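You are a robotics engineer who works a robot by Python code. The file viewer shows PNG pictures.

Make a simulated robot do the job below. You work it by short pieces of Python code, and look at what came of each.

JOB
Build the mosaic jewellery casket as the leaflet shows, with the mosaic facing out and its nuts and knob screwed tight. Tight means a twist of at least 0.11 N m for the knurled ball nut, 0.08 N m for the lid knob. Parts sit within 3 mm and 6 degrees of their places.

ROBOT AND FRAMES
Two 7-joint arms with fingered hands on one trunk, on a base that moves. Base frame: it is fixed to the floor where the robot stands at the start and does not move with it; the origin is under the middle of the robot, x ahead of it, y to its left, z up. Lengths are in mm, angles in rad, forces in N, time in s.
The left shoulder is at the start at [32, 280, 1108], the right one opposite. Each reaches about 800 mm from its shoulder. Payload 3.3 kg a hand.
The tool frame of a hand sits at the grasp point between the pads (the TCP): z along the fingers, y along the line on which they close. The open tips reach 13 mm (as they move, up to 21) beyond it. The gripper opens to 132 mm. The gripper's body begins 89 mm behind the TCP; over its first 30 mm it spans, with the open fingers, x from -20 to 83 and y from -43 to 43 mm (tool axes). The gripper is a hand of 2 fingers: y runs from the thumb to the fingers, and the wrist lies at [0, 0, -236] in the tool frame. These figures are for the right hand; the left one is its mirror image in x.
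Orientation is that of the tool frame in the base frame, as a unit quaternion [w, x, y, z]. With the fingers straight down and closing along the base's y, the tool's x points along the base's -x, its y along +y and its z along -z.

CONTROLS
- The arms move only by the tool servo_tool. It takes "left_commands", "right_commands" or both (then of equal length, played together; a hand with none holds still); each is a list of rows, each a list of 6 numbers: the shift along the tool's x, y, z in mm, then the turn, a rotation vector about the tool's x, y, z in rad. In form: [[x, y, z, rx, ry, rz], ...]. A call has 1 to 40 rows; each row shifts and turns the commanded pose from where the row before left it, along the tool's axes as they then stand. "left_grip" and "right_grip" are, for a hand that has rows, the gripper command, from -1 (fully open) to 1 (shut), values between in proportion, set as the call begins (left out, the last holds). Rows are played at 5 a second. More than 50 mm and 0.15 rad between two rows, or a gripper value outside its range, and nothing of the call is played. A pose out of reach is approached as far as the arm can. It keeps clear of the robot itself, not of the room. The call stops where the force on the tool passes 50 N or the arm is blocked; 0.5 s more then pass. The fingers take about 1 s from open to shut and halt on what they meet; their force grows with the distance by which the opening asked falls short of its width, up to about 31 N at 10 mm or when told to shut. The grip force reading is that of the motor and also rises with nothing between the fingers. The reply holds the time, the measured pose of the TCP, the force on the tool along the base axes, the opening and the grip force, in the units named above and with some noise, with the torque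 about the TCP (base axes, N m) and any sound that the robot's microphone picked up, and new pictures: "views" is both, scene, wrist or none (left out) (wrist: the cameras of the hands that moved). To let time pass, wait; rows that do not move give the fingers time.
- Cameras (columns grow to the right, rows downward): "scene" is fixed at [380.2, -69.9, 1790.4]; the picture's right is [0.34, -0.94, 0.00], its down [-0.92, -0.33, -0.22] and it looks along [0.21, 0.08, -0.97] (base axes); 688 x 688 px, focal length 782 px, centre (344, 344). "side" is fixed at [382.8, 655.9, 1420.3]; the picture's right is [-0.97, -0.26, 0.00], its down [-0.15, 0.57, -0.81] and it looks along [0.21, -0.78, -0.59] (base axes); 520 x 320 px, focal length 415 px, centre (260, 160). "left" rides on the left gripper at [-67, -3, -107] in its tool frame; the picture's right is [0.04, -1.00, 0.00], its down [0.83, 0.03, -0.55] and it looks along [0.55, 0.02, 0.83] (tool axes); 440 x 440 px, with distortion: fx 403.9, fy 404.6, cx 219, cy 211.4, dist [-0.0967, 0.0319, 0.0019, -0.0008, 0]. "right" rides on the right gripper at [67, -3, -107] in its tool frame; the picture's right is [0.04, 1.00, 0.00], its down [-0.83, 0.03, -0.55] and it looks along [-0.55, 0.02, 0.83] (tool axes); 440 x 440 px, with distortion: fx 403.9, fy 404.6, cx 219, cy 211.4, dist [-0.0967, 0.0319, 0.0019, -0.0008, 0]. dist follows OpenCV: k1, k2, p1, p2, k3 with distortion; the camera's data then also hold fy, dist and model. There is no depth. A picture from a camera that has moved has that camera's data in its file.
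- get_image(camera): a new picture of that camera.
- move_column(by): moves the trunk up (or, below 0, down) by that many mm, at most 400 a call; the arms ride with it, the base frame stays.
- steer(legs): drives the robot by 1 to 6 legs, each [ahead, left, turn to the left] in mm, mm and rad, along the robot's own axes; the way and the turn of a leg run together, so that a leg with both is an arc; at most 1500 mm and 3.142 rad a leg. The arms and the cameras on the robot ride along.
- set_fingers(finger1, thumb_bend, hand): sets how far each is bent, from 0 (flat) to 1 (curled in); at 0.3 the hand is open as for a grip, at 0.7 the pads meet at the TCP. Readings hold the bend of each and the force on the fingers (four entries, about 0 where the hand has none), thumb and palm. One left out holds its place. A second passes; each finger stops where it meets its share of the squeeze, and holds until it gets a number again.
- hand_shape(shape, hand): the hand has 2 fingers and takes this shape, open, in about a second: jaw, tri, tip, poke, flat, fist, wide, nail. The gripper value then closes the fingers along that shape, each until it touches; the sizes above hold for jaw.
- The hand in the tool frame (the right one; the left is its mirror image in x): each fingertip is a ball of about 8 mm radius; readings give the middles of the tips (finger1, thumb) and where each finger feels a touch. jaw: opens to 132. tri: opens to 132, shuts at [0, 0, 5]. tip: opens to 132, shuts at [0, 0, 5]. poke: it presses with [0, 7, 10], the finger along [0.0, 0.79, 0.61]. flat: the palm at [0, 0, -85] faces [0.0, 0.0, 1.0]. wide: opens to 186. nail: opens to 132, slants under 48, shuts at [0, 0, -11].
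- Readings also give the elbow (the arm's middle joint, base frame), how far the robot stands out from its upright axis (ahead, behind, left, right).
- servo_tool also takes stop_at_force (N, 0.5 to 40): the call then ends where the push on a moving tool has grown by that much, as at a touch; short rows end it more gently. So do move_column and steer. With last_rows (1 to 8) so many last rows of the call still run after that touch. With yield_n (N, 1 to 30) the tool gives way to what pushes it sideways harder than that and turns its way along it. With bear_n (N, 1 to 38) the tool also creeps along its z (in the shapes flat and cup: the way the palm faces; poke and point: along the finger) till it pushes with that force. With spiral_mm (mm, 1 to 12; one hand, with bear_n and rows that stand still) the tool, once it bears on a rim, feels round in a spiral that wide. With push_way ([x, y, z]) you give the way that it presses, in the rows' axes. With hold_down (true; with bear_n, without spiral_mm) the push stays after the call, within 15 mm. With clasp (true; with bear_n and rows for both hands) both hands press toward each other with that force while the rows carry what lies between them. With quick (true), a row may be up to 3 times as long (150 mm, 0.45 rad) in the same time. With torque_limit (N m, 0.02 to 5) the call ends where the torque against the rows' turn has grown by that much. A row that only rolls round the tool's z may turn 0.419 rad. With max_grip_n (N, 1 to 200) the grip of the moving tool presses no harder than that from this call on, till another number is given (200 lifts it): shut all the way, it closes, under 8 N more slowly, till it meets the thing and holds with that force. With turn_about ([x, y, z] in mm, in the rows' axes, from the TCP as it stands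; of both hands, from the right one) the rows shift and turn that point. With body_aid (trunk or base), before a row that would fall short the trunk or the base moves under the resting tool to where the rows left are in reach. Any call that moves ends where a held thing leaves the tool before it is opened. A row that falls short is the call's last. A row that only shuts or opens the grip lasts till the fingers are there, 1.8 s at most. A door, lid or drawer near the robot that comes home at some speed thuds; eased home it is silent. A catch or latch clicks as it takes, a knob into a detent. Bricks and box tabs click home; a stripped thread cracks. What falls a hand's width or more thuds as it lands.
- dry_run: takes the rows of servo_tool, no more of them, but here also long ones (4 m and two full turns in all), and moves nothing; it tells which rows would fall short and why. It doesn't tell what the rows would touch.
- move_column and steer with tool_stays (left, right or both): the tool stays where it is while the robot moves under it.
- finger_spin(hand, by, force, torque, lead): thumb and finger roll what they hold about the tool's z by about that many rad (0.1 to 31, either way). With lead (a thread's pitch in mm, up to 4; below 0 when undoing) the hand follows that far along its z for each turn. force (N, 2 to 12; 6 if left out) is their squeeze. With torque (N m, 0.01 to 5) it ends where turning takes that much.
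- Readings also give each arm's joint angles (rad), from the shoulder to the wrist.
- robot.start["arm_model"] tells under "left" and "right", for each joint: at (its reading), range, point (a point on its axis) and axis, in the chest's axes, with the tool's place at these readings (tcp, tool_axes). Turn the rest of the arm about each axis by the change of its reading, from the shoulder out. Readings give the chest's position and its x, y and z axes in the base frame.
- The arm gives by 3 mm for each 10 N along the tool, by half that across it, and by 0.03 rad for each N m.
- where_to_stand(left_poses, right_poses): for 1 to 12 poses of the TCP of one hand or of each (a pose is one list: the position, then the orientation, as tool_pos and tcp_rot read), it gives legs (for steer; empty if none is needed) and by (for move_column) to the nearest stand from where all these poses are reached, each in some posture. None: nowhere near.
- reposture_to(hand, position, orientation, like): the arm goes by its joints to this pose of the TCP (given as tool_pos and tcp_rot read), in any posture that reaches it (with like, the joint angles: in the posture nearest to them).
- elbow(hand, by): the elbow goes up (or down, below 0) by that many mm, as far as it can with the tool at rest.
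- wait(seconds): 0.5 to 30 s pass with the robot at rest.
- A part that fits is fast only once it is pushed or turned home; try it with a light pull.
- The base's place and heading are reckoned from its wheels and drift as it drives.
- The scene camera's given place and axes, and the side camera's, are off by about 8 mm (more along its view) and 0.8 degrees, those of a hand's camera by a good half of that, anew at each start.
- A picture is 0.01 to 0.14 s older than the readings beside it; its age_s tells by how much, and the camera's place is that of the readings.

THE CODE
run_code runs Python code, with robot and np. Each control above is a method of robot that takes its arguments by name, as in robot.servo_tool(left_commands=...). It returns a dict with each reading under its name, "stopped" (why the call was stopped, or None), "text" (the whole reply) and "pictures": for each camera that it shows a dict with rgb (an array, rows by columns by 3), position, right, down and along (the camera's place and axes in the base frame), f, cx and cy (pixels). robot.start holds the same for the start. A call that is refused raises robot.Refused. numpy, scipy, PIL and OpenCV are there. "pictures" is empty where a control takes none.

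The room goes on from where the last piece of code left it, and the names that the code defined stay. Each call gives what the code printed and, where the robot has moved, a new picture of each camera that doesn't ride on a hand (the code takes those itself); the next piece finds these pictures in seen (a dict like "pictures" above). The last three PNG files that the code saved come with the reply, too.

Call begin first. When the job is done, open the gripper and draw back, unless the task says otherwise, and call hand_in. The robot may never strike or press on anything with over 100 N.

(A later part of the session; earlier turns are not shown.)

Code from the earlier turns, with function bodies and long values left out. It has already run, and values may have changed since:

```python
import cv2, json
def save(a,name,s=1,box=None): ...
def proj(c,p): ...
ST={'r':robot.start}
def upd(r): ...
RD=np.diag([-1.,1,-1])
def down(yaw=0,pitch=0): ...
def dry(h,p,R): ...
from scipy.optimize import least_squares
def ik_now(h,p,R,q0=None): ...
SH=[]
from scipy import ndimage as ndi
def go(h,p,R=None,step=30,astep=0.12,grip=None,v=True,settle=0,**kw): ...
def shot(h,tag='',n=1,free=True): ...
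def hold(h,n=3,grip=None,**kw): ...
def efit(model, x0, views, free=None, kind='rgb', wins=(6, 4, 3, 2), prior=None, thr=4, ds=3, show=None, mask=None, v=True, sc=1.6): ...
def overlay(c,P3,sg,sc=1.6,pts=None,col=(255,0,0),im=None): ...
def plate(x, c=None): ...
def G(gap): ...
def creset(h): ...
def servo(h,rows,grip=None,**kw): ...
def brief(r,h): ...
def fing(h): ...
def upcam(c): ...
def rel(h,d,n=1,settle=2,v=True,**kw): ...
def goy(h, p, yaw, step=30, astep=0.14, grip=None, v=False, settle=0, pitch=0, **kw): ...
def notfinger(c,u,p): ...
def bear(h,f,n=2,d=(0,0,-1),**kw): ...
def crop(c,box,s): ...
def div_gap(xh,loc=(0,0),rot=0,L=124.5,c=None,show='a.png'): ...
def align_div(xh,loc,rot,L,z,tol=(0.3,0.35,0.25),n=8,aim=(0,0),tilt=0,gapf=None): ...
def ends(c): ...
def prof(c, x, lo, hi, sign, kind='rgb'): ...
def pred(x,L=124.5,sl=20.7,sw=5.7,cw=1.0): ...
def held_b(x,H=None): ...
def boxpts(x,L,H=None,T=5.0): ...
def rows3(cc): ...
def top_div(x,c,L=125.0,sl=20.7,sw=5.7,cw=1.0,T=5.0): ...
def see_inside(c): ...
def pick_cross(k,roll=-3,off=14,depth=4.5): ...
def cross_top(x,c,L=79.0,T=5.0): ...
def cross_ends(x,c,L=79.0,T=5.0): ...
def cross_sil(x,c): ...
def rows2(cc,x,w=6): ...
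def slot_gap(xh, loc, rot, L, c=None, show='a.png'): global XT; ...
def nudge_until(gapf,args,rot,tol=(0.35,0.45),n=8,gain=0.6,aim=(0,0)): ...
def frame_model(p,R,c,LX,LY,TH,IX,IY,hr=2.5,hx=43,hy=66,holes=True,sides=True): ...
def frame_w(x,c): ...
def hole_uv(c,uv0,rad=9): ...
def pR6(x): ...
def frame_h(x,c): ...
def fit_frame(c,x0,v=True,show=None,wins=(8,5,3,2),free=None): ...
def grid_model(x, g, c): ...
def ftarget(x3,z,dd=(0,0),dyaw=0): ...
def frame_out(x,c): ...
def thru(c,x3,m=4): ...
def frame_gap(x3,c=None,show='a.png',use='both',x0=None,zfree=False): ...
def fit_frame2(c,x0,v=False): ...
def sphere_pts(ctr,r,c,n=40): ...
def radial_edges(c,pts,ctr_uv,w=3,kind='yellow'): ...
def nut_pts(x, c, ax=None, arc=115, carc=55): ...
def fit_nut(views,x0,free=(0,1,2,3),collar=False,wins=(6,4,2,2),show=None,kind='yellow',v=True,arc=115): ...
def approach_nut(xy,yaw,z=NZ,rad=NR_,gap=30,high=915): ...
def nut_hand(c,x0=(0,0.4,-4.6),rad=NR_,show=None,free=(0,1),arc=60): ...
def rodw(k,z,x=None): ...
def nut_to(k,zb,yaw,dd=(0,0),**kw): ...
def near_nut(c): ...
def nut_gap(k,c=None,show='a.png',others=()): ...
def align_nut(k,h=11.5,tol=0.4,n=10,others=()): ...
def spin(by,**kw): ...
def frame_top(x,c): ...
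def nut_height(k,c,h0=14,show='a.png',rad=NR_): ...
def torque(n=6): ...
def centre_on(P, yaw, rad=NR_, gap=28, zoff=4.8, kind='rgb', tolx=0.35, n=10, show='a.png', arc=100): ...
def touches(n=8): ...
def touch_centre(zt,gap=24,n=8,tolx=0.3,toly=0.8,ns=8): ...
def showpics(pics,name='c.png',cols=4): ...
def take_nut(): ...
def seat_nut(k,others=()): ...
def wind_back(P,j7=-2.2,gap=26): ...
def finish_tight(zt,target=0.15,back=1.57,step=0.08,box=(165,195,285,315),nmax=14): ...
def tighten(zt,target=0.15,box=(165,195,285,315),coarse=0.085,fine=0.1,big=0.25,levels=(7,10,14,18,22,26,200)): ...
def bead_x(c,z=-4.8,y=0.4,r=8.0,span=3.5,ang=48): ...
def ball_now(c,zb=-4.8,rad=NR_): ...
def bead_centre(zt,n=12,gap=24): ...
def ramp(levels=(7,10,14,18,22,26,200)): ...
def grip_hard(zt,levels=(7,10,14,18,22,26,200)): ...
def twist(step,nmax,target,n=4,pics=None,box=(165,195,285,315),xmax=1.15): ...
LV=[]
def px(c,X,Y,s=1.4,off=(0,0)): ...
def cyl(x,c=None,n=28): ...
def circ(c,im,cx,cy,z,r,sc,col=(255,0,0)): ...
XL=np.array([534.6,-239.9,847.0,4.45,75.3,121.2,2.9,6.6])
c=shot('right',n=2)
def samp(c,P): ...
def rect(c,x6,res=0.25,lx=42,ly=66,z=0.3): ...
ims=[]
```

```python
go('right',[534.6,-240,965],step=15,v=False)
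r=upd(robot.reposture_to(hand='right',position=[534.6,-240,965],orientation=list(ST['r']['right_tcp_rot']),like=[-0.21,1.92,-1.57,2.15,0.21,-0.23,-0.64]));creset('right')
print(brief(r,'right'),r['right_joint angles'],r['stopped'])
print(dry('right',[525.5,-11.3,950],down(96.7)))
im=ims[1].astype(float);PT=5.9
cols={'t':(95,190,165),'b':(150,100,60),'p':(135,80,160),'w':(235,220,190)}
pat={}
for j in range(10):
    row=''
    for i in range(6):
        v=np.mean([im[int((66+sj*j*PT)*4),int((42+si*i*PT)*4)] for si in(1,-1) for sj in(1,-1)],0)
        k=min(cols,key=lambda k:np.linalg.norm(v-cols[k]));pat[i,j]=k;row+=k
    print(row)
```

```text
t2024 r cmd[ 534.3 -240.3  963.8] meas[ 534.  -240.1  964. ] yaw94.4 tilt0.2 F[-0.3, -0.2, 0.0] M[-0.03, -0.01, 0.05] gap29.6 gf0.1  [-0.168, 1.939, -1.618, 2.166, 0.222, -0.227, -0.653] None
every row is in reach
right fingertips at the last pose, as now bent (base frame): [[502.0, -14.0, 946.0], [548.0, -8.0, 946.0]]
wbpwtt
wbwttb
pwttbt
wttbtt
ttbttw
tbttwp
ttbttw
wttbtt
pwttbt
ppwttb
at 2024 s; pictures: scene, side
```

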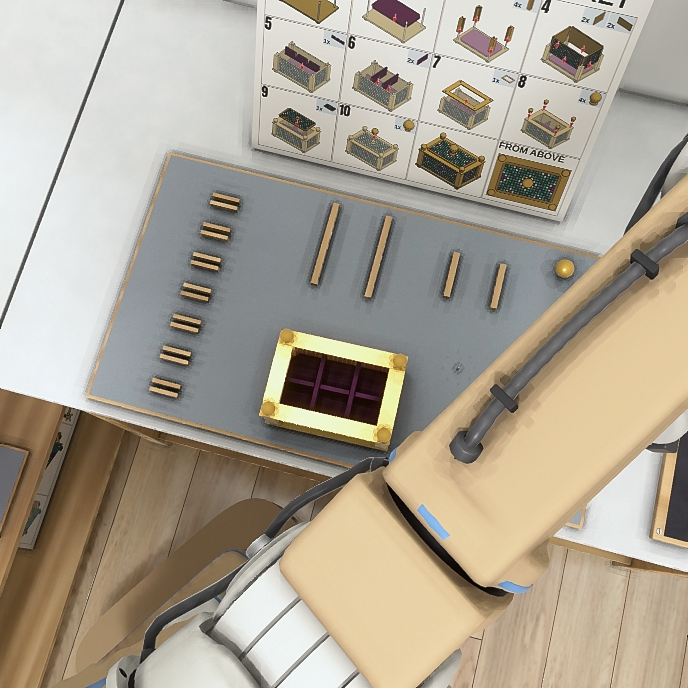

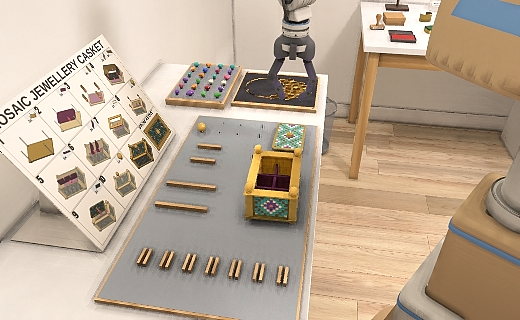

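```python
for k in[(0,0),(1,0),(0,1),(1,1)]:pat[k]='p'
_g=0.1;_x=np.arange(-36,36.01,_g);_y=np.arange(-59,59.01,_g);GX,GY=np.meshgrid(_x,_y)
_i=np.round(GX/PT).astype(int);_j=np.round(GY/PT).astype(int);_in=(abs(_i)<=5)&(abs(_j)<=9)&(abs(GX-_i*PT)<PT/2-0.35)&(abs(GY-_j*PT)<PT/2-0.35)
_cl=np.full(GX.shape,4)
for (i,j),k in pat.items():_cl[_in&(abs(_i)==i)&(abs(_j)==j)]='tbpw'.index(k)
def lidtpl(sig=0.55,st=7):
    W=np.stack([ndi.gaussian_filter((_cl==k).astype(float),sig/_g)[::st,::st].ravel() for k in range(5)],1)
    P=np.c_[GX[::st,::st].ravel(),GY[::st,::st].ravel()];k=(abs(P[:,0])<34.5)&(abs(P[:,1])<58);return P[k],W[k]
TPL={s:lidtpl(s) for s in(0.5,1.2)}
def fingermask(c):
    f=cv2.GaussianBlur(c['rgb'].astype(np.float32),(0,0),1.0);r,g,b=f[...,0],f[...,1],f[...,2];s=f.sum(2)/3+1
    m=((b>g+3)&(b>r-3)&((b-g)/s<0.55)&(abs(r-g)/s<0.22)&(s<140))|((f.max(2)-f.min(2)<16)&(s<105))
    return ndi.binary_dilation(ndi.binary_opening(m,iterations=5),iterations=4)
def lidfit(c,x0,free=(0,1,2,3,4,5),v=True,show=None,top=(8.8,11,2.8,18),prior=(3,3,3,3,3,3),sc=2):
    x=np.array(x0,float);free=list(free);f=c['rgb'].astype(np.float32);s=f.sum(2)+30
    fe=np.stack([(f[...,0]-f[...,1])/s,(f[...,2]-f[...,1])/s],2);fm=fingermask(c) if c.get('h') else np.zeros(f.shape[:2],bool)
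    for sig,bl in((1.2,2.5),(0.5,0.6),(0.5,0.6)):
        P2,W=TPL[sig];P=np.c_[P2,np.ones(len(P2))*0.3];F=cv2.GaussianBlur(fe,(0,0),bl);p,R=pR6(x);u=proj(c,P@R.T+p)
        m=np.zeros(f.shape[:2],np.uint8)
        for r_,h_ in((top[0],top[1]),(top[2],top[3])):
            cv2.fillConvexPoly(m,cv2.convexHull(proj(c,cyl([0,0,h_,r_,0])@R.T+p).round().astype(np.int32)),1)
        ok=(u[:,0]>6)&(u[:,0]<f.shape[1]-7)&(u[:,1]>6)&(u[:,1]<f.shape[0]-7);ui=np.clip(u.round().astype(int),0,[f.shape[1]-1,f.shape[0]-1]);ok&=~(fm|(m>0))[ui[:,1],ui[:,0]]
        P,W=P[ok],W[ok];Wi=np.linalg.pinv(W)
        def fun(y):
            xx=x.copy();xx[free]=y;p,R=pR6(xx);u=proj(c,P@R.T+p)
            V=np.stack([ndi.map_coordinates(F[...,k],[u[:,1],u[:,0]],order=1,mode='nearest') for k in range(2)],1)
            return np.r_[(V-W@(Wi@V)).ravel()/0.03,(y-np.array(x0,float)[free])/np.array(prior)[free]*3]
        def jac(y):
            return np.stack([(fun(y+e*0.04)-fun(y-e*0.04))/0.08 for e in np.eye(len(y))],1)
        so=least_squares(fun,x[free],jac=jac,loss='soft_l1',max_nfev=15);x[free]=so.x
    if v:print('lid',np.round(x,2),'n',len(P),'res %.2f'%np.median(abs(so.fun)))
    if show:
        p,R=pR6(x);Q=plate(np.r_[0,0,0,0,XL[4:]])[0][:8]@R.T+p;save(overlay(c,Q,[(i,(i+1)%8) for i in range(8)],sc=sc,pts=proj(c,P[::23]@R.T+p)),show)
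    return x
for cc in (LV[1],LV[2],LV[-1],c): lidfit(cc,[*XL[:3],0,0,XL[3]])
go('right',[534.5,-240.2,880],down(94.5),step=15,settle=2)
go('right',[534.5,-240.2,866],step=4,settle=2,grip=G(26),stop_at_force=3)
c=shot('right',n=2);x=lidfit(c,[*XL[:3],0,0,XL[3]],show='a.png');print('in tool',RD@c['Rt'].T@(x[:3]-c['tcp']));fing('right')
print(efit(plate,XL,[c],kind='rgb',free=[0,1,2,3],wins=(3,2,1.5),mask=notfinger))
```

```text
lid [ 534.68 -238.73  842.99    0.28   -0.11    4.49] n 15518 res 0.41
lid [ 534.43 -240.09  845.79    0.31   -0.65    4.54] n 15496 res 0.49
lid [ 534.31 -238.25  845.75    0.13   -0.18    4.36] n 15156 res 0.38
lid [ 534.37 -240.02  846.4    -0.13   -0.08    4.48] n 12619 res 0.42
t2026 r cmd[ 534.6 -239.9  880.8] meas[ 534.7 -239.5  881.6] yaw94.5 tilt0.1 F[0.2, -0.37, -0.43] M[0.01, -0.02, -0.03] gap29.6 gf0.1 
t2027 r cmd[ 534.9 -240.6  865.9] meas[ 535.7 -241.3  865.6] yaw94.5 tilt0.0 F[0.18, -0.43, -0.16] M[0.0, -0.01, -0.01] gap25.7 gf0.1 
lid [ 534.35 -240.31  846.07   -0.13   -0.1     4.48] n 12521 res 0.45
in tool [  0.892   1.057 -19.572]
   tips [[-0.1, 21.1, 4.9], [0.2, -20.6, 4.8]] touch None ff [0.0, 0.0, 0.0, 0.0, 0.0, 0.0]
fit [ 534.416 -240.838  846.504    4.607   75.3    121.2      2.9      6.6  ] n [195] med res 0.18
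[ 534.416 -240.838  846.504    4.607   75.3    121.2      2.9      6.6  ]
at 2027 s; pictures: scene, side, a.png
```

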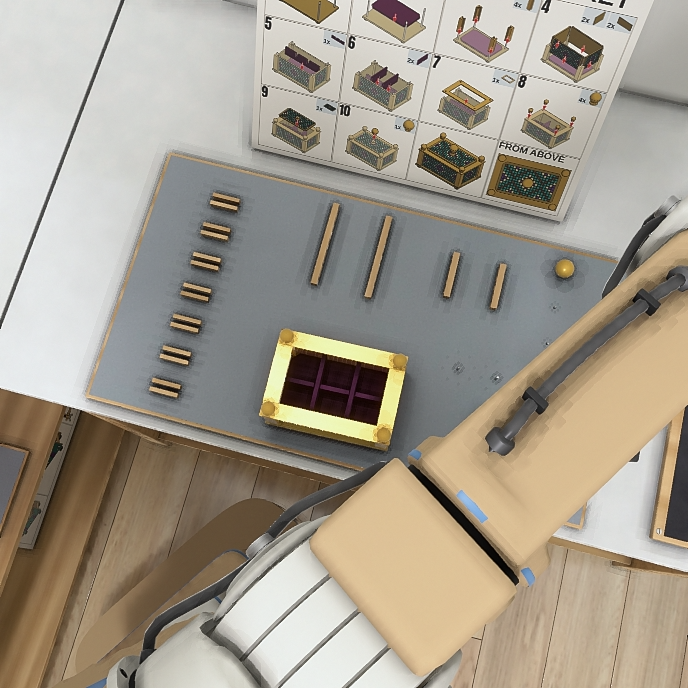

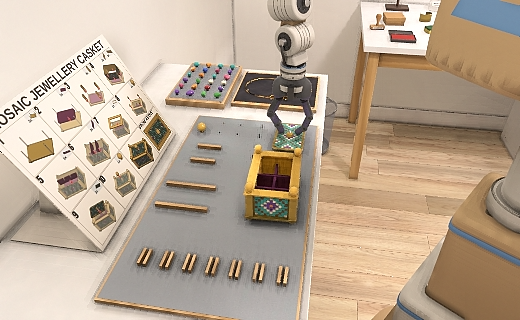

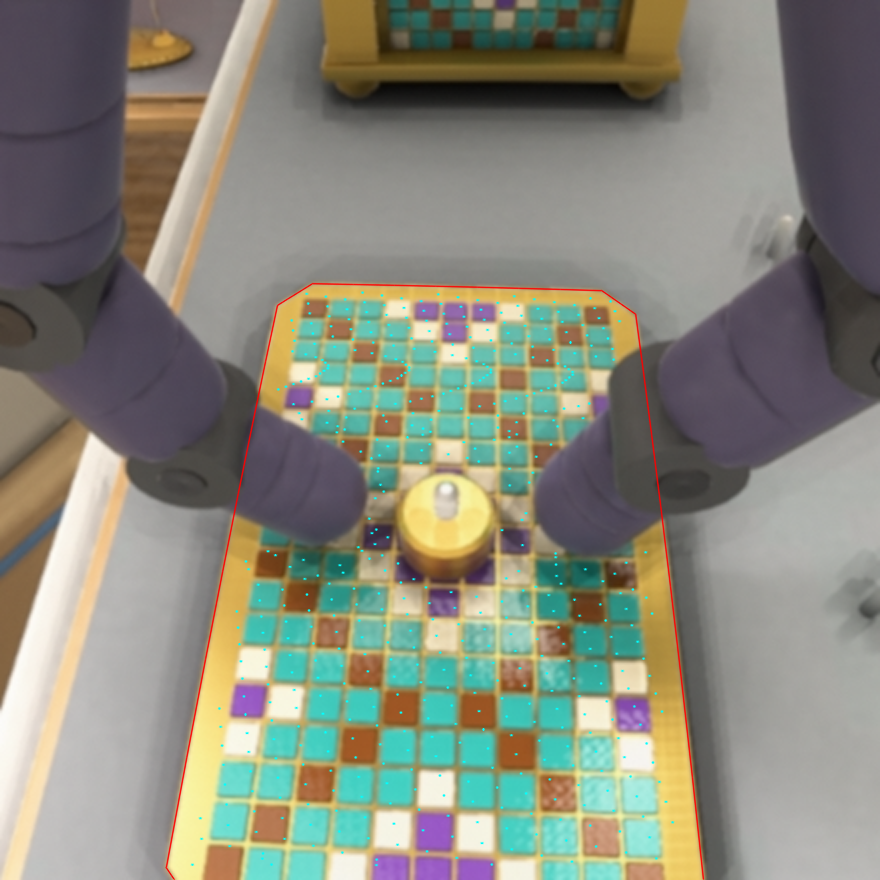

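```python
TPL={s:(P*0.996,W) for s,(P,W) in TPL.items()}
XL6=np.array([534.4,-240.5,846.5,0,0,4.5])
def lid_tool(c,x0,**kw):
    x=lidfit(c,x0,**kw);return x,RD@c['Rt'].T@(x[:3]-c['tcp'])
for i in range(10):
    c=shot('right',n=2);x,t=lid_tool(c,XL6,v=False);err=t-[0.6,0.4,-14.3];print(t,ST['r']['right_force'])
    if abs(err[0])<0.4 and abs(err[1])<0.6 and abs(err[2])<0.5:break
    r=rel('right',c['Rt']@RD@err*(0.8 if i==0 else 0.6),2 if i==0 else 1,v=False,stop_at_force=2)
r=hold('right',4);fing('right');print(r['right_mean force'])
save(crop(c,(130,160,320,330),5),'a.png')
```

```text
[  0.634   1.048 -19.08 ] [-0.7, 0.3, 0.3]
[  0.454   0.482 -15.997] [0.3, -0.2, 0.4]
[  0.713  -0.354 -15.32 ] [-1.0, -0.6, 0.7]
t2030 r cmd[ 534.9 -241.   860.7] meas[ 534.9 -241.   860.7] yaw94.5 tilt0.0 F[0.43, -0.35, 0.87] M[-0.03, -0.02, -0.04] gap25.9 gf0.1 stopped in row 3 (right hand): the force on the tool changed by as much as was asked; the commanded pose now l
[  0.865   0.176 -13.788] [-0.4, 0.6, 0.9]
[  0.828   0.177 -13.752] [0.1, -0.2, 0.9]
[  0.83    0.171 -13.755] [0.4, 0.3, -0.1]
[ -0.255   0.151 -14.276] [-0.7, -0.3, 0.1]
[  0.993  -0.183 -14.826] [-0.1, 0.0, 0.0]
[  0.924   0.231 -14.314] [0.2, 0.2, 0.2]
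t2035 r cmd[ 535.6 -240.4  861.1] meas[ 535.4 -240.2  861. ] yaw94.5 tilt0.0 F[-0.17, -0.19, -0.14] M[-0.01, -0.02, 0.01] gap26.4 gf0.0 
   tips [[-0.1, 21.1, 4.9], [0.2, -20.6, 4.8]] touch None ff [0.0, 0.0, 0.0, 0.0, 0.1, 0.0]
[-0.17, -0.19, -0.14]
at 2035 s; pictures: scene, side, a.png
```

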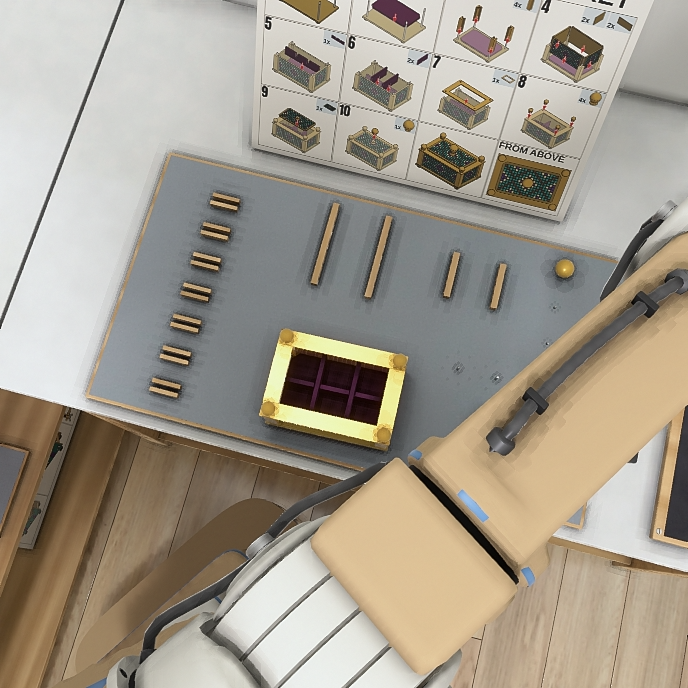

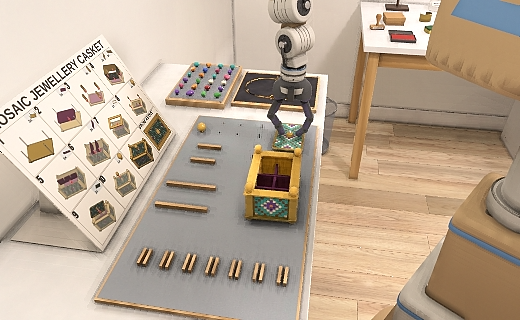

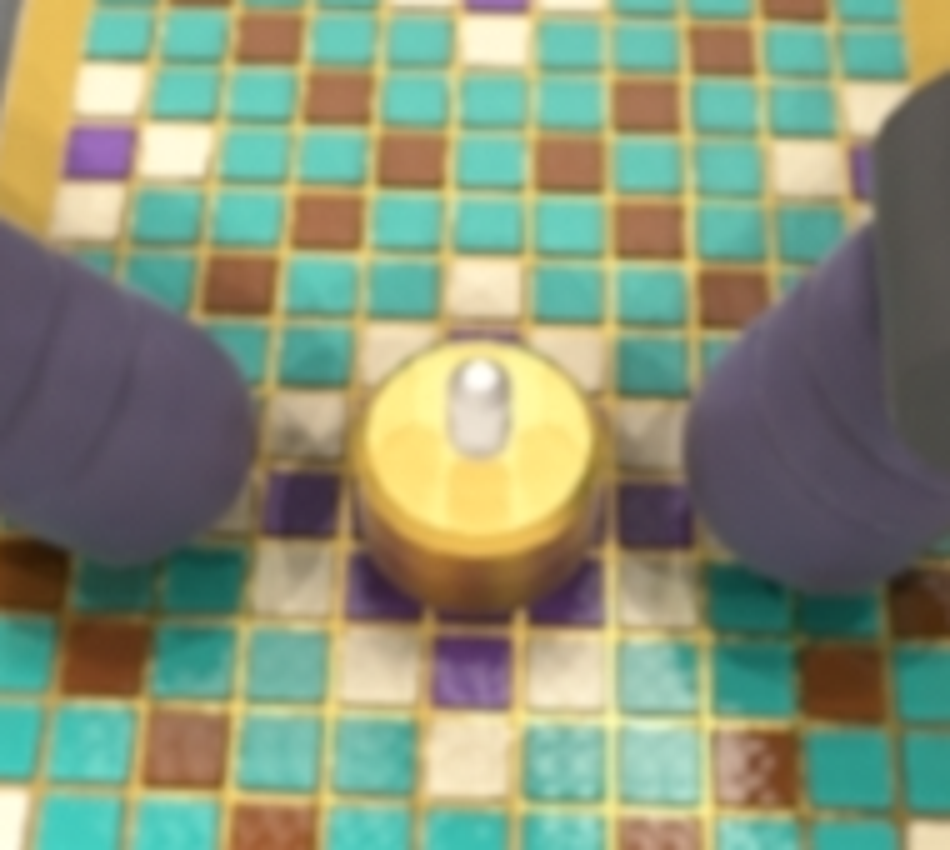

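```python
hold('right',6,grip=1,max_grip_n=6);r=hold('right',4,grip=1,max_grip_n=14);fing('right')
c=shot('right',n=2);x,t=lid_tool(c,XL6);print(t)
r=rel('right',[0,0,4],4,settle=4);fing('right')
c=shot('right',n=2);x,t=lid_tool(c,x+[0,0,4,0,0,0],show='a.png');print(t)
print(torque(8))
```

```text
t2037 r cmd[ 535.6 -240.4  861.1] meas[ 535.4 -240.2  861. ] yaw94.5 tilt0.0 F[0.36, 0.03, 0.25] M[0.02, 0.0, 0.03] gap12.1 gf5.3 
t2038 r cmd[ 535.6 -240.4  861.1] meas[ 535.4 -240.2  861. ] yaw94.6 tilt0.3 F[-0.17, -1.34, 5.02] M[-0.01, -0.02, -0.01] gap9.4 gf12.1 
   tips [[-0.3, 10.6, 3.3], [-0.2, -6.1, 1.1]] touch [[-1.9, 7.1, 10.6], [-0.7, -8.3, 10.1]] ff [8.6, 0.0, 0.0, 0.1, 14.9, 0.0]
lid [ 534.03 -239.38  847.27   -0.04   -0.07    4.43] n 11243 res 0.49
[  2.678   0.318 -17.728]
t2040 r cmd[ 535.7 -240.6  865.2] meas[ 536.4 -241.3  865.8] yaw94.6 tilt0.2 F[0.04, 0.06, 0.17] M[-0.01, -0.08, -0.02] gap7.8 gf13.9 
   tips [[0.3, 9.0, 4.5], [0.0, -8.2, 2.8]] touch [[-1.7, 6.8, 11.6], [-1.5, -8.8, 12.2]] ff [8.1, 0.0, 0.1, 0.0, 11.4, 0.0]
lid [ 536.5  -238.32  846.81   -0.08   -0.02    4.31] n 11170 res 0.50
[  2.704  -0.489 -18.784]
(array([ 0.017, -0.044,  0.025]), array([0.594, 0.404, 0.599]))
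at 2043 s; pictures: scene, side, a.png
```

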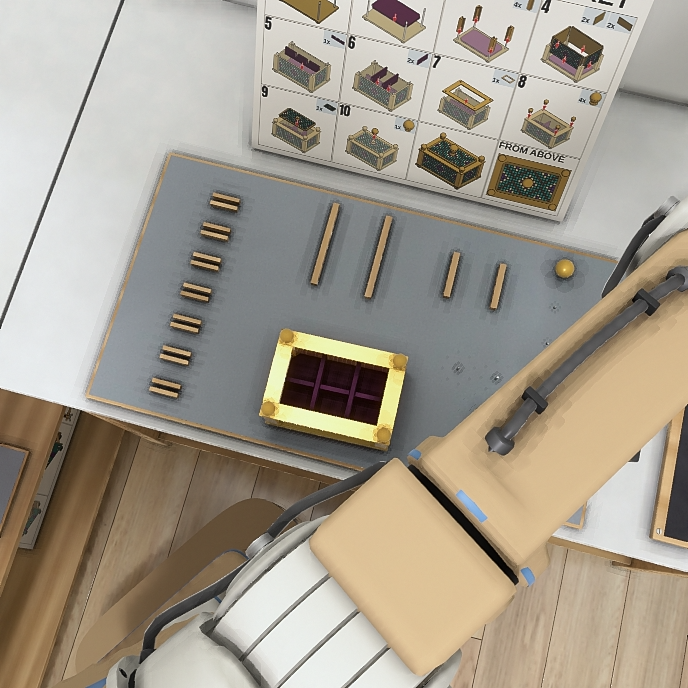

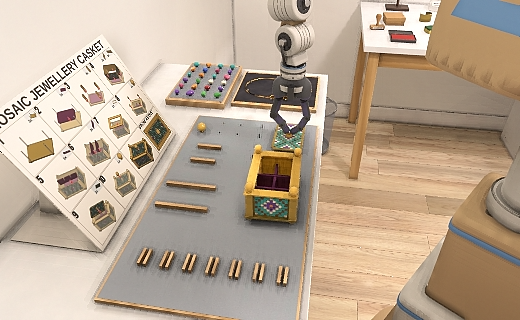

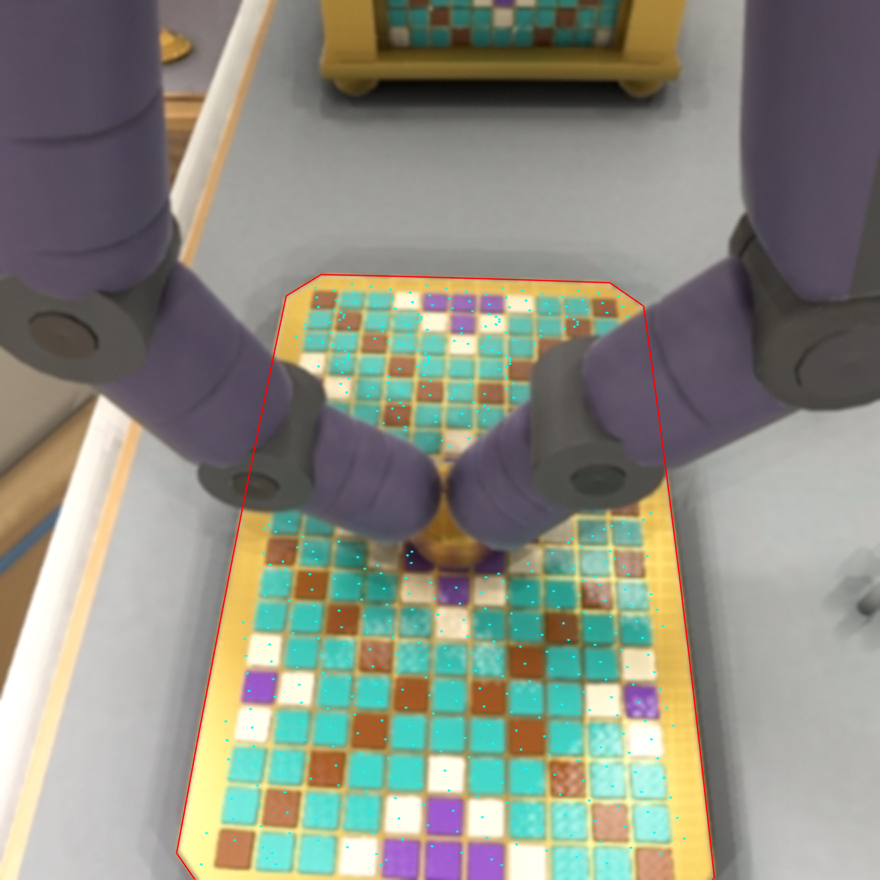

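```python
servo('right',[[0]*6]*3,grip=G(30),max_grip_n=5);creset('right')
rel('right',[0,0,35],4)
r=upd(robot.hand_shape(shape='nail',hand='right'));creset('right');print(brief(r,'right'));fing('right')
pics=[]
for g in (48,36,28,20,14):
    r=hold('right',4,grip=G(g));fing('right');pics.append(crop(shot('right'),(70,120,380,340),2))
showpics(pics,cols=3)
```

```text
t2045 r cmd[ 536.2 -241.1  900.8] meas[ 536.2 -240.6  900.9] yaw94.6 tilt0.2 F[-0.03, 0.21, 0.26] M[0.0, 0.03, 0.0] gap30.9 gf0.0 
t2046 r cmd[ 536.2 -240.5  900.9] meas[ 535.8 -239.6  901.1] yaw94.6 tilt0.2 F[0.1, 0.0, 0.2] M[-0.02, -0.01, 0.0] gap126.2 gf0.1 
   tips [[-0.7, 73.3, 6.3], [-0.2, -73.7, 5.2]] touch None ff [0.0, 0.0, 0.0, 0.0, 0.0, 0.0]
t2049 r cmd[ 536.2 -240.5  900.9] meas[ 535.8 -239.6  901.1] yaw94.6 tilt0.2 F[0.04, 0.08, 0.01] M[0.0, 0.0, 0.0] gap48.8 gf0.0 
   tips [[0.8, 32.5, -10.7], [-0.1, -33.2, -11.1]] touch None ff [0.1, 0.1, 0.0, 0.0, 0.0, 0.0]
t2050 r cmd[ 536.2 -240.5  900.9] meas[ 535.8 -239.6  901.1] yaw94.6 tilt0.2 F[0.01, 0.01, 0.07] M[0.03, -0.01, -0.03] gap34.8 gf0.1 
   tips [[-0.6, 25.5, -11.6], [-0.3, -26.8, -11.4]] touch None ff [0.1, 0.1, 0.1, 0.1, 0.1, 0.0]
t2052 r cmd[ 536.2 -240.5  900.9] meas[ 535.8 -239.6  901.1] yaw94.6 tilt0.2 F[0.1, -0.1, 0.06] M[0.01, -0.03, 0.0] gap28.9 gf0.0 
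   tips [[0.3, 21.6, -11.4], [-0.2, -23.2, -11.8]] touch None ff [0.0, 0.0, 0.0, 0.0, 0.0, 0.0]
t2054 r cmd[ 536.2 -240.5  900.9] meas[ 535.8 -239.7  901.1] yaw94.6 tilt0.2 F[-0.08, 0.04, -0.07] M[-0.01, 0.0, 0.01] gap20.3 gf0.0 
   tips [[-0.2, 18.3, -11.2], [-0.1, -19.0, -11.0]] touch None ff [0.0, 0.0, 0.0, 0.0, 0.1, 0.0]
t2056 r cmd[ 536.2 -240.5  900.9] meas[ 535.8 -239.6  901.1] yaw94.6 tilt0.2 F[0.05, -0.03, -0.03] M[0.02, 0.02, 0.0] gap13.6 gf0.1 
   tips [[0.5, 15.3, -10.8], [0.3, -14.2, -10.8]] touch None ff [0.0, 0.0, 0.0, 0.0, 0.0, 0.0]
at 2056 s; pictures: scene, side
```

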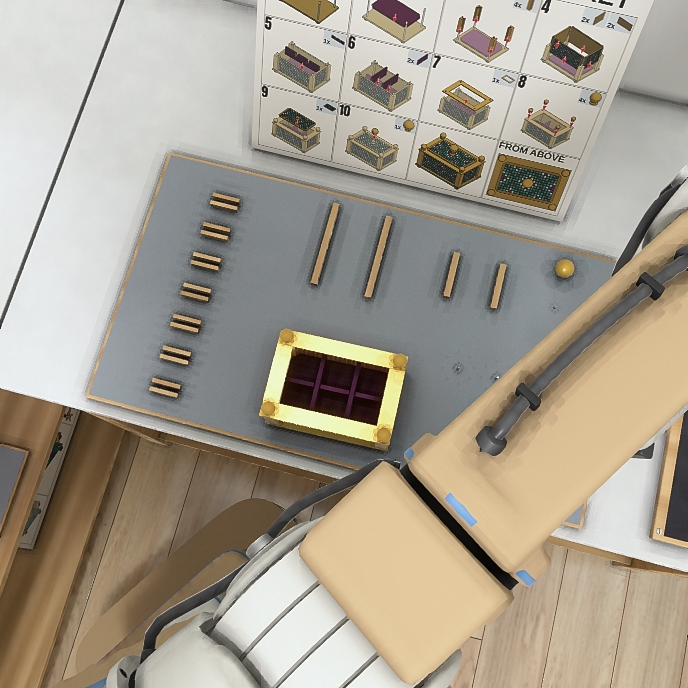

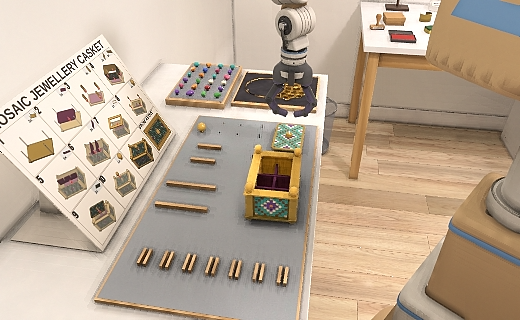

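```python
showpics(pics,name='a.png',cols=3)
save(crop(SH[-3],(100,100,340,300),6),'b.png')
```

```text
at 2056 s; pictures: b.png
```

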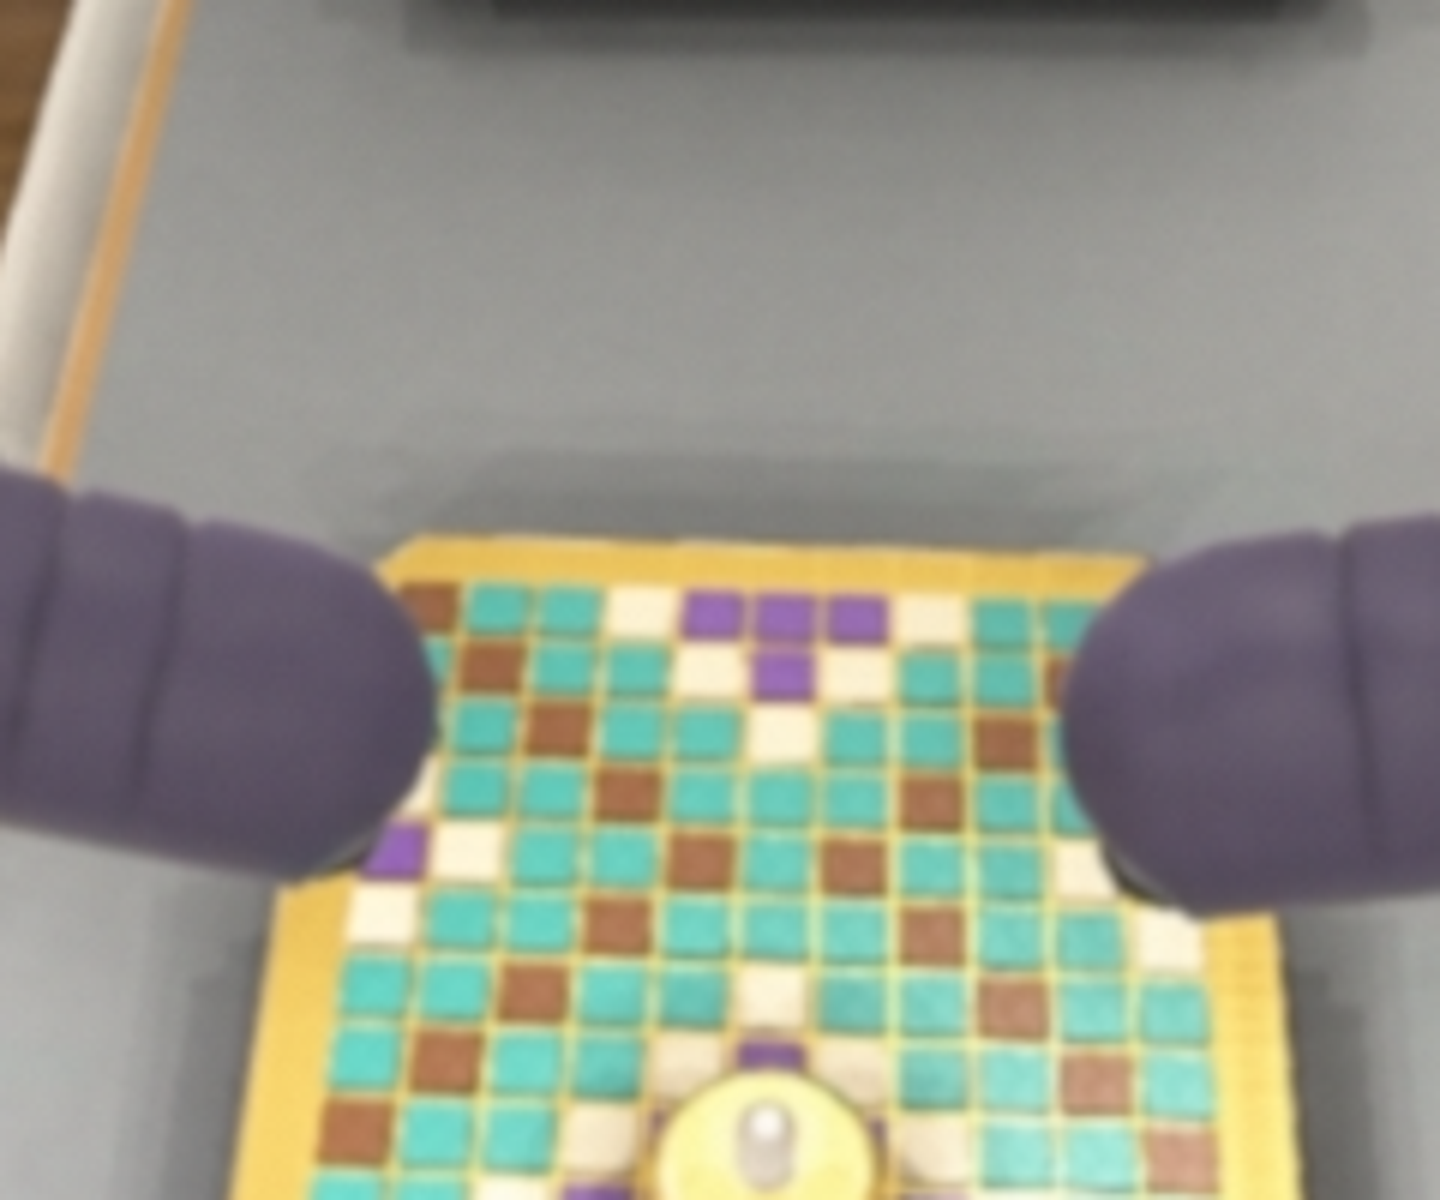

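```python
hold('right',4,grip=G(27))
c=shot('right',n=2);XL6=lidfit(c,[536.5,-238.5,846.6,0,0,4.3])
go('right',[XL6[0]-0.3,XL6[1]-0.6,XL6[2]+14],step=5,settle=2,stop_at_force=3)
def centre_lid(zt,n=10,tx=0.6,ty=0.4,tol=0.4,f=2.5):
    global XL6
    for i in range(n):
        c=shot('right',n=2);x,t=lid_tool(c,XL6,v=False);err=t-[tx,ty,zt];print(t,ST['r']['right_force'])
        if abs(err[0])<tol and abs(err[1])<0.6 and abs(err[2])<0.6:break
        r=rel('right',c['Rt']@RD@err*(0.85 if np.linalg.norm(err)>2 else 0.6),max(1,int(abs(err[2])/2)),v=False,stop_at_force=f)
    return c,x,t
c,x,t=centre_lid(-0.5)
r=bear('right',2.0,10);r=hold('right',3);fing('right')
c=shot('right',n=2);x,t=lid_tool(c,XL6,show='a.png');print(t)
```

```text
t2057 r cmd[ 536.2 -240.5  900.9] meas[ 535.8 -239.6  901.1] yaw94.6 tilt0.2 F[-0.26, 0.03, 0.05] M[0.0, 0.0, 0.02] gap26.4 gf0.0 
lid [ 536.89 -237.76  847.     -0.24   -0.25    4.4 ] n 13148 res 0.42
t2059 r cmd[ 536.3 -239.2  861.4] meas[ 535.9 -240.1  861.7] yaw94.6 tilt0.2 F[0.0, -0.48, -0.13] M[-0.02, 0.02, -0.01] gap26.4 gf0.1 
[  1.35   -0.859 -14.741] [-0.7, -0.5, 0.6]
[-0.425  0.768 -2.347] [0.0, 0.5, 0.2]
[ 0.766  0.13  -0.123] [0.0, 0.1, -0.6]
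t2065 r cmd[ 536.1 -240.3  843. ] meas[ 536.1 -240.3  843. ] yaw94.6 tilt0.2 F[0.12, -0.08, 0.92] M[-0.01, -0.03, 0.02] gap26.9 gf0.0 
t2066 r cmd[ 536.1 -240.3  843. ] meas[ 536.1 -240.3  843. ] yaw94.6 tilt0.2 F[-0.02, 0.11, 4.73] M[-0.02, 0.0, 0.02] gap26.9 gf0.1 
   tips [[0.8, 20.8, -10.8], [-0.4, -21.7, -11.2]] touch [[0.2, 16.8, -2.6], [0.0, -21.5, -3.3]] ff [2.8, 0.1, 0.0, 0.0, 2.3, 0.0]
lid [ 535.98 -239.22  846.89   -0.09   -0.16    4.43] n 13034 res 0.43
[1.025 0.114 3.863]
at 2066 s; pictures: scene, side, a.png
```

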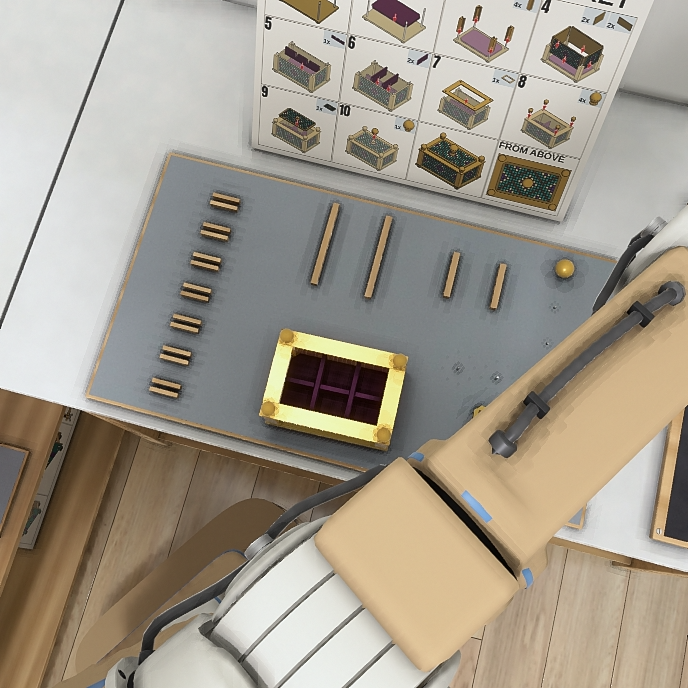

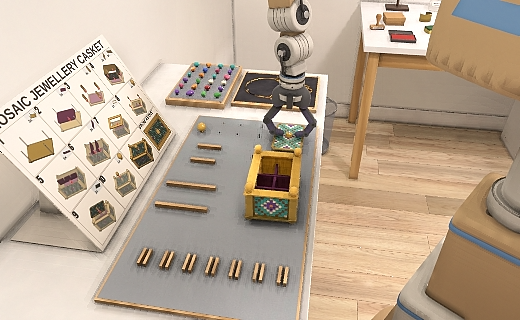

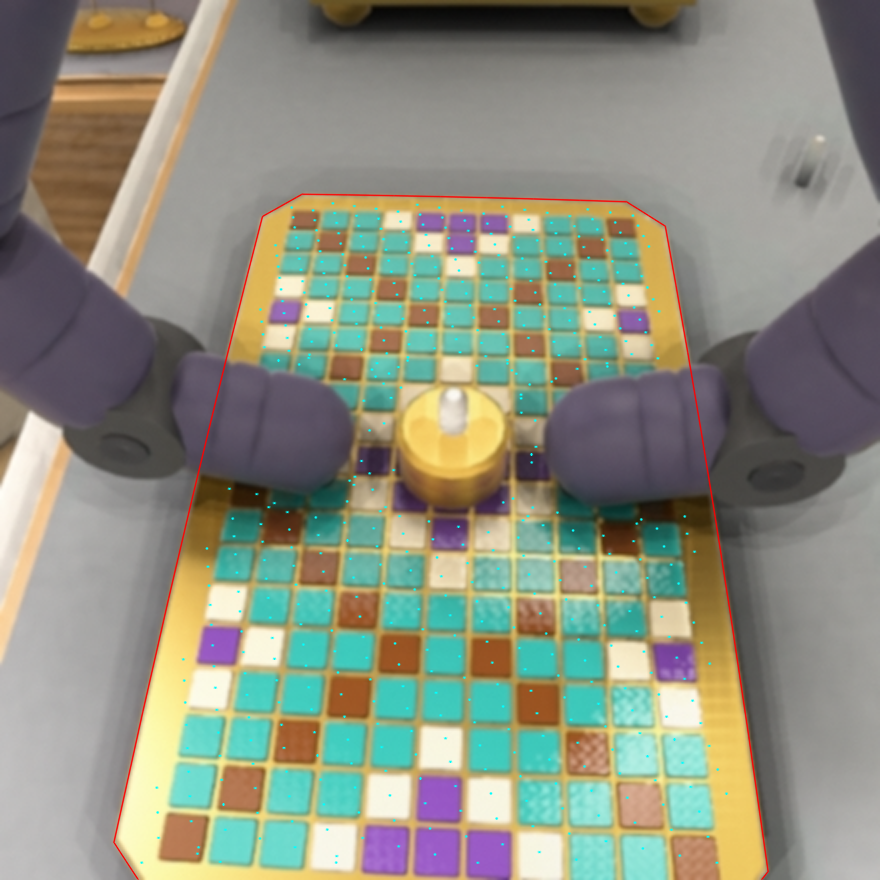

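```python
r=hold('right',8,grip=1,max_grip_n=5);fing('right');r=hold('right',3);fing('right')
c=shot('right',n=2);x,t=lid_tool(c,XL6);print(t);pics=[crop(c,(150,160,300,290),4)]
r=hold('right',4,grip=1,max_grip_n=8);fing('right')
c=shot('right',n=2);x,t=lid_tool(c,XL6);print(t);pics.append(crop(c,(150,160,300,290),4))
r=hold('right',10);fing('right')
c=shot('right',n=2);x,t=lid_tool(c,XL6);print(t);pics.append(crop(c,(150,160,300,290),4))
save(np.hstack(pics),'b.png')
```

```text
t2068 r cmd[ 536.1 -240.3  843. ] meas[ 536.1 -240.3  843. ] yaw94.6 tilt0.2 F[-0.17, -0.08, 3.81] M[0.01, -0.01, 0.0] gap13.4 gf4.7 
   tips [[0.7, 13.0, -11.8], [-0.2, -14.9, -11.9]] touch [[-1.5, 9.7, -9.1], [-1.2, -10.2, -9.7]] ff [5.8, 0.0, 0.0, 0.0, 4.6, 0.1]
t2068 r cmd[ 536.1 -240.3  843. ] meas[ 536.1 -240.3  843. ] yaw94.6 tilt0.2 F[-0.63, -0.47, 3.46] M[0.0, 0.03, -0.03] gap13.4 gf4.8 
   tips [[0.7, 13.0, -11.8], [-0.2, -14.9, -11.9]] touch [[-0.9, 9.0, -9.5], [-0.7, -9.9, -9.3]] ff [5.9, 0.0, 0.0, 0.1, 4.6, 0.1]
lid [ 536.04 -239.22  846.91   -0.08   -0.16    4.43] n 12407 res 0.47
[ 1.223 -0.073  4.382]
t2069 r cmd[ 536.1 -240.3  843. ] meas[ 536.1 -240.3  843. ] yaw94.5 tilt0.1 F[-0.82, -0.47, 2.92] M[0.01, 0.03, 0.01] gap12.6 gf8.0 
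   tips [[0.7, 13.0, -11.8], [-0.2, -14.9, -11.9]] touch [[-0.6, 8.7, -9.2], [-1.0, -10.0, -10.5]] ff [8.6, 0.0, 0.0, 0.1, 6.9, 0.2]
lid [ 536.   -239.02  846.59   -0.1    -0.11    4.44] n 12407 res 0.47
[ 1.293 -0.276  4.543]
t2071 r cmd[ 536.1 -240.3  843. ] meas[ 536.1 -240.3  843. ] yaw94.5 tilt0.1 F[-0.89, -0.49, 2.73] M[-0.01, 0.06, -0.01] gap12.5 gf7.9 
   tips [[0.7, 13.0, -11.8], [-0.2, -14.9, -11.9]] touch [[-1.2, 9.0, -10.1], [-0.6, -9.8, -10.8]] ff [8.8, 0.0, 0.0, 0.2, 6.8, 0.0]
lid [ 535.99 -238.99  846.63   -0.1    -0.11    4.45] n 12402 res 0.46
[ 1.295 -0.271  4.539]
at 2071 s; pictures: scene, side, b.png
```

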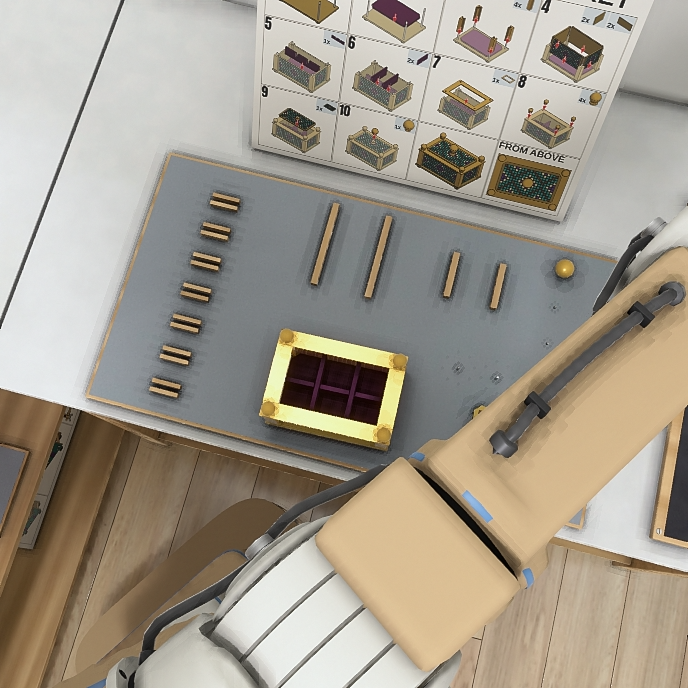

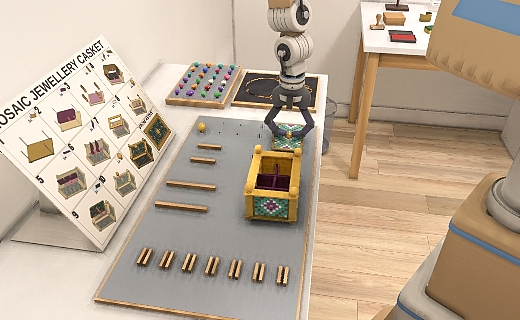

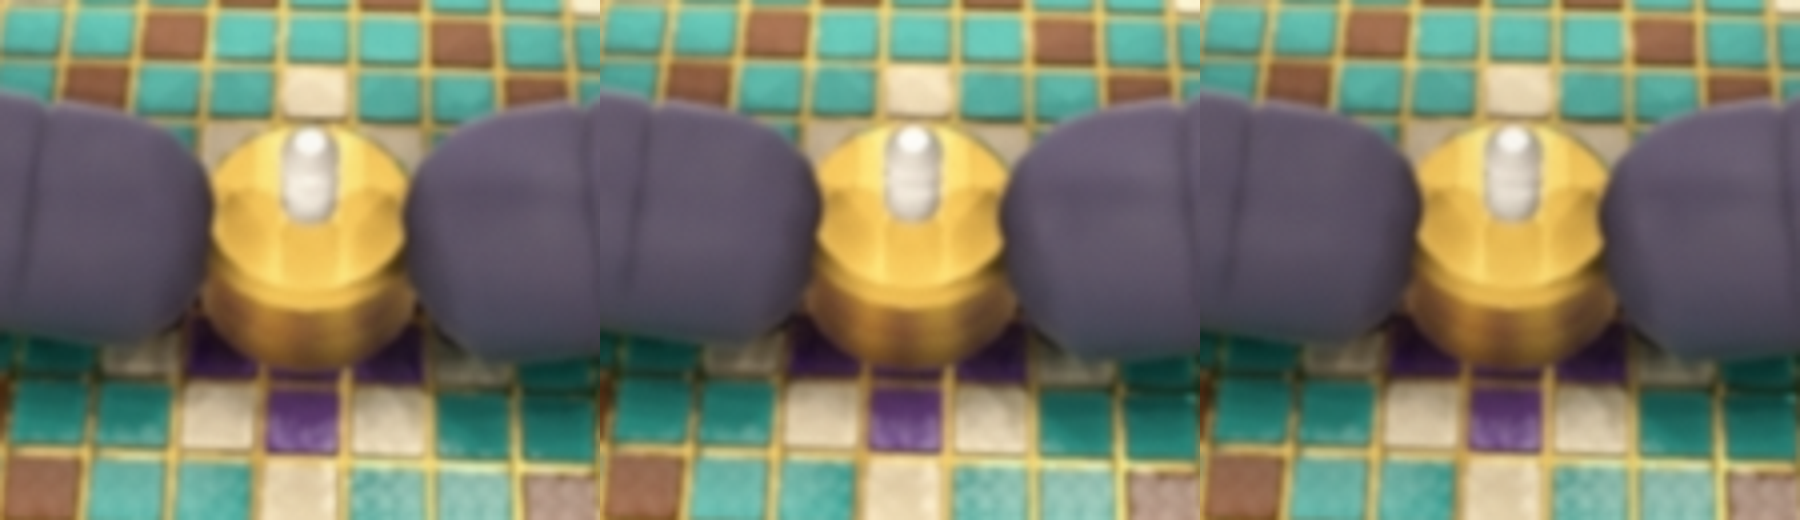

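```python
r=hold('right',3,grip=1,max_grip_n=11)
r=rel('right',[0,0,5],5,settle=4);fing('right')
XH=None
def lid_hand(c,x0=None,**kw):
    global XH
    if x0 is None: x0=XH
    XH=lidfit(upcam(c),x0,**kw);return XH
c=shot('right',n=2);print(upcam(c).get('h'));lid_hand(c,[1.2,-0.2,4.3,0,0,-90.1])
print(torque(8))
for i in range(3):
    upd(robot.wait(seconds=4));c=shot('right',n=2);lid_hand(c)
lid_hand(c,show='a.png');fing('right');print(brief(ST['r'],'right'))
```

```text
t2072 r cmd[ 536.1 -240.3  843. ] meas[ 536.1 -240.3  843. ] yaw94.5 tilt0.1 F[-0.76, -0.69, 2.82] M[0.03, 0.02, -0.05] gap12.4 gf10.8 
t2074 r cmd[ 536.7 -239.3  847.1] meas[ 537.2 -238.3  846.4] yaw94.5 tilt0.2 F[0.1, -0.03, -1.66] M[-0.01, 0.0, -0.01] gap11.3 gf4.8 
   tips [[0.0, 13.1, -10.9], [-0.2, -14.9, -11.9]] touch [[-0.9, 7.3, -10.7], [-1.4, -9.1, -10.8]] ff [4.1, 0.1, 0.0, 0.0, 4.1, 0.1]
right
lid [  1.54  -0.3    3.35   0.02   0.33 -90.03] n 12419 res 0.46
(array([ 0.004, -0.004, -0.001]), array([-0.007,  0.129, -1.526]))
lid [  1.54  -0.3    3.35   0.04   0.34 -90.03] n 12423 res 0.46
lid [  1.55  -0.3    3.34   0.04   0.34 -90.03] n 12417 res 0.46
lid [  1.55  -0.3    3.34   0.05   0.35 -90.04] n 12425 res 0.47
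lid [  1.55  -0.3    3.34   0.05   0.35 -90.04] n 12425 res 0.47
   tips [[0.0, 13.1, -10.9], [-0.2, -14.9, -11.9]] touch [[-1.1, 6.9, -10.8], [-0.8, -8.9, -11.7]] ff [4.1, 0.0, 0.0, 0.0, 4.1, 0.0]
t2088 r cmd[ 536.7 -239.3  847.1] meas[ 537.2 -238.3  846.4] yaw94.5 tilt0.2 F[-0.06, 0.06, -1.61] M[0.01, -0.01, -0.02] gap11.3 gf5.4
at 2088 s; pictures: scene, side, a.png
```

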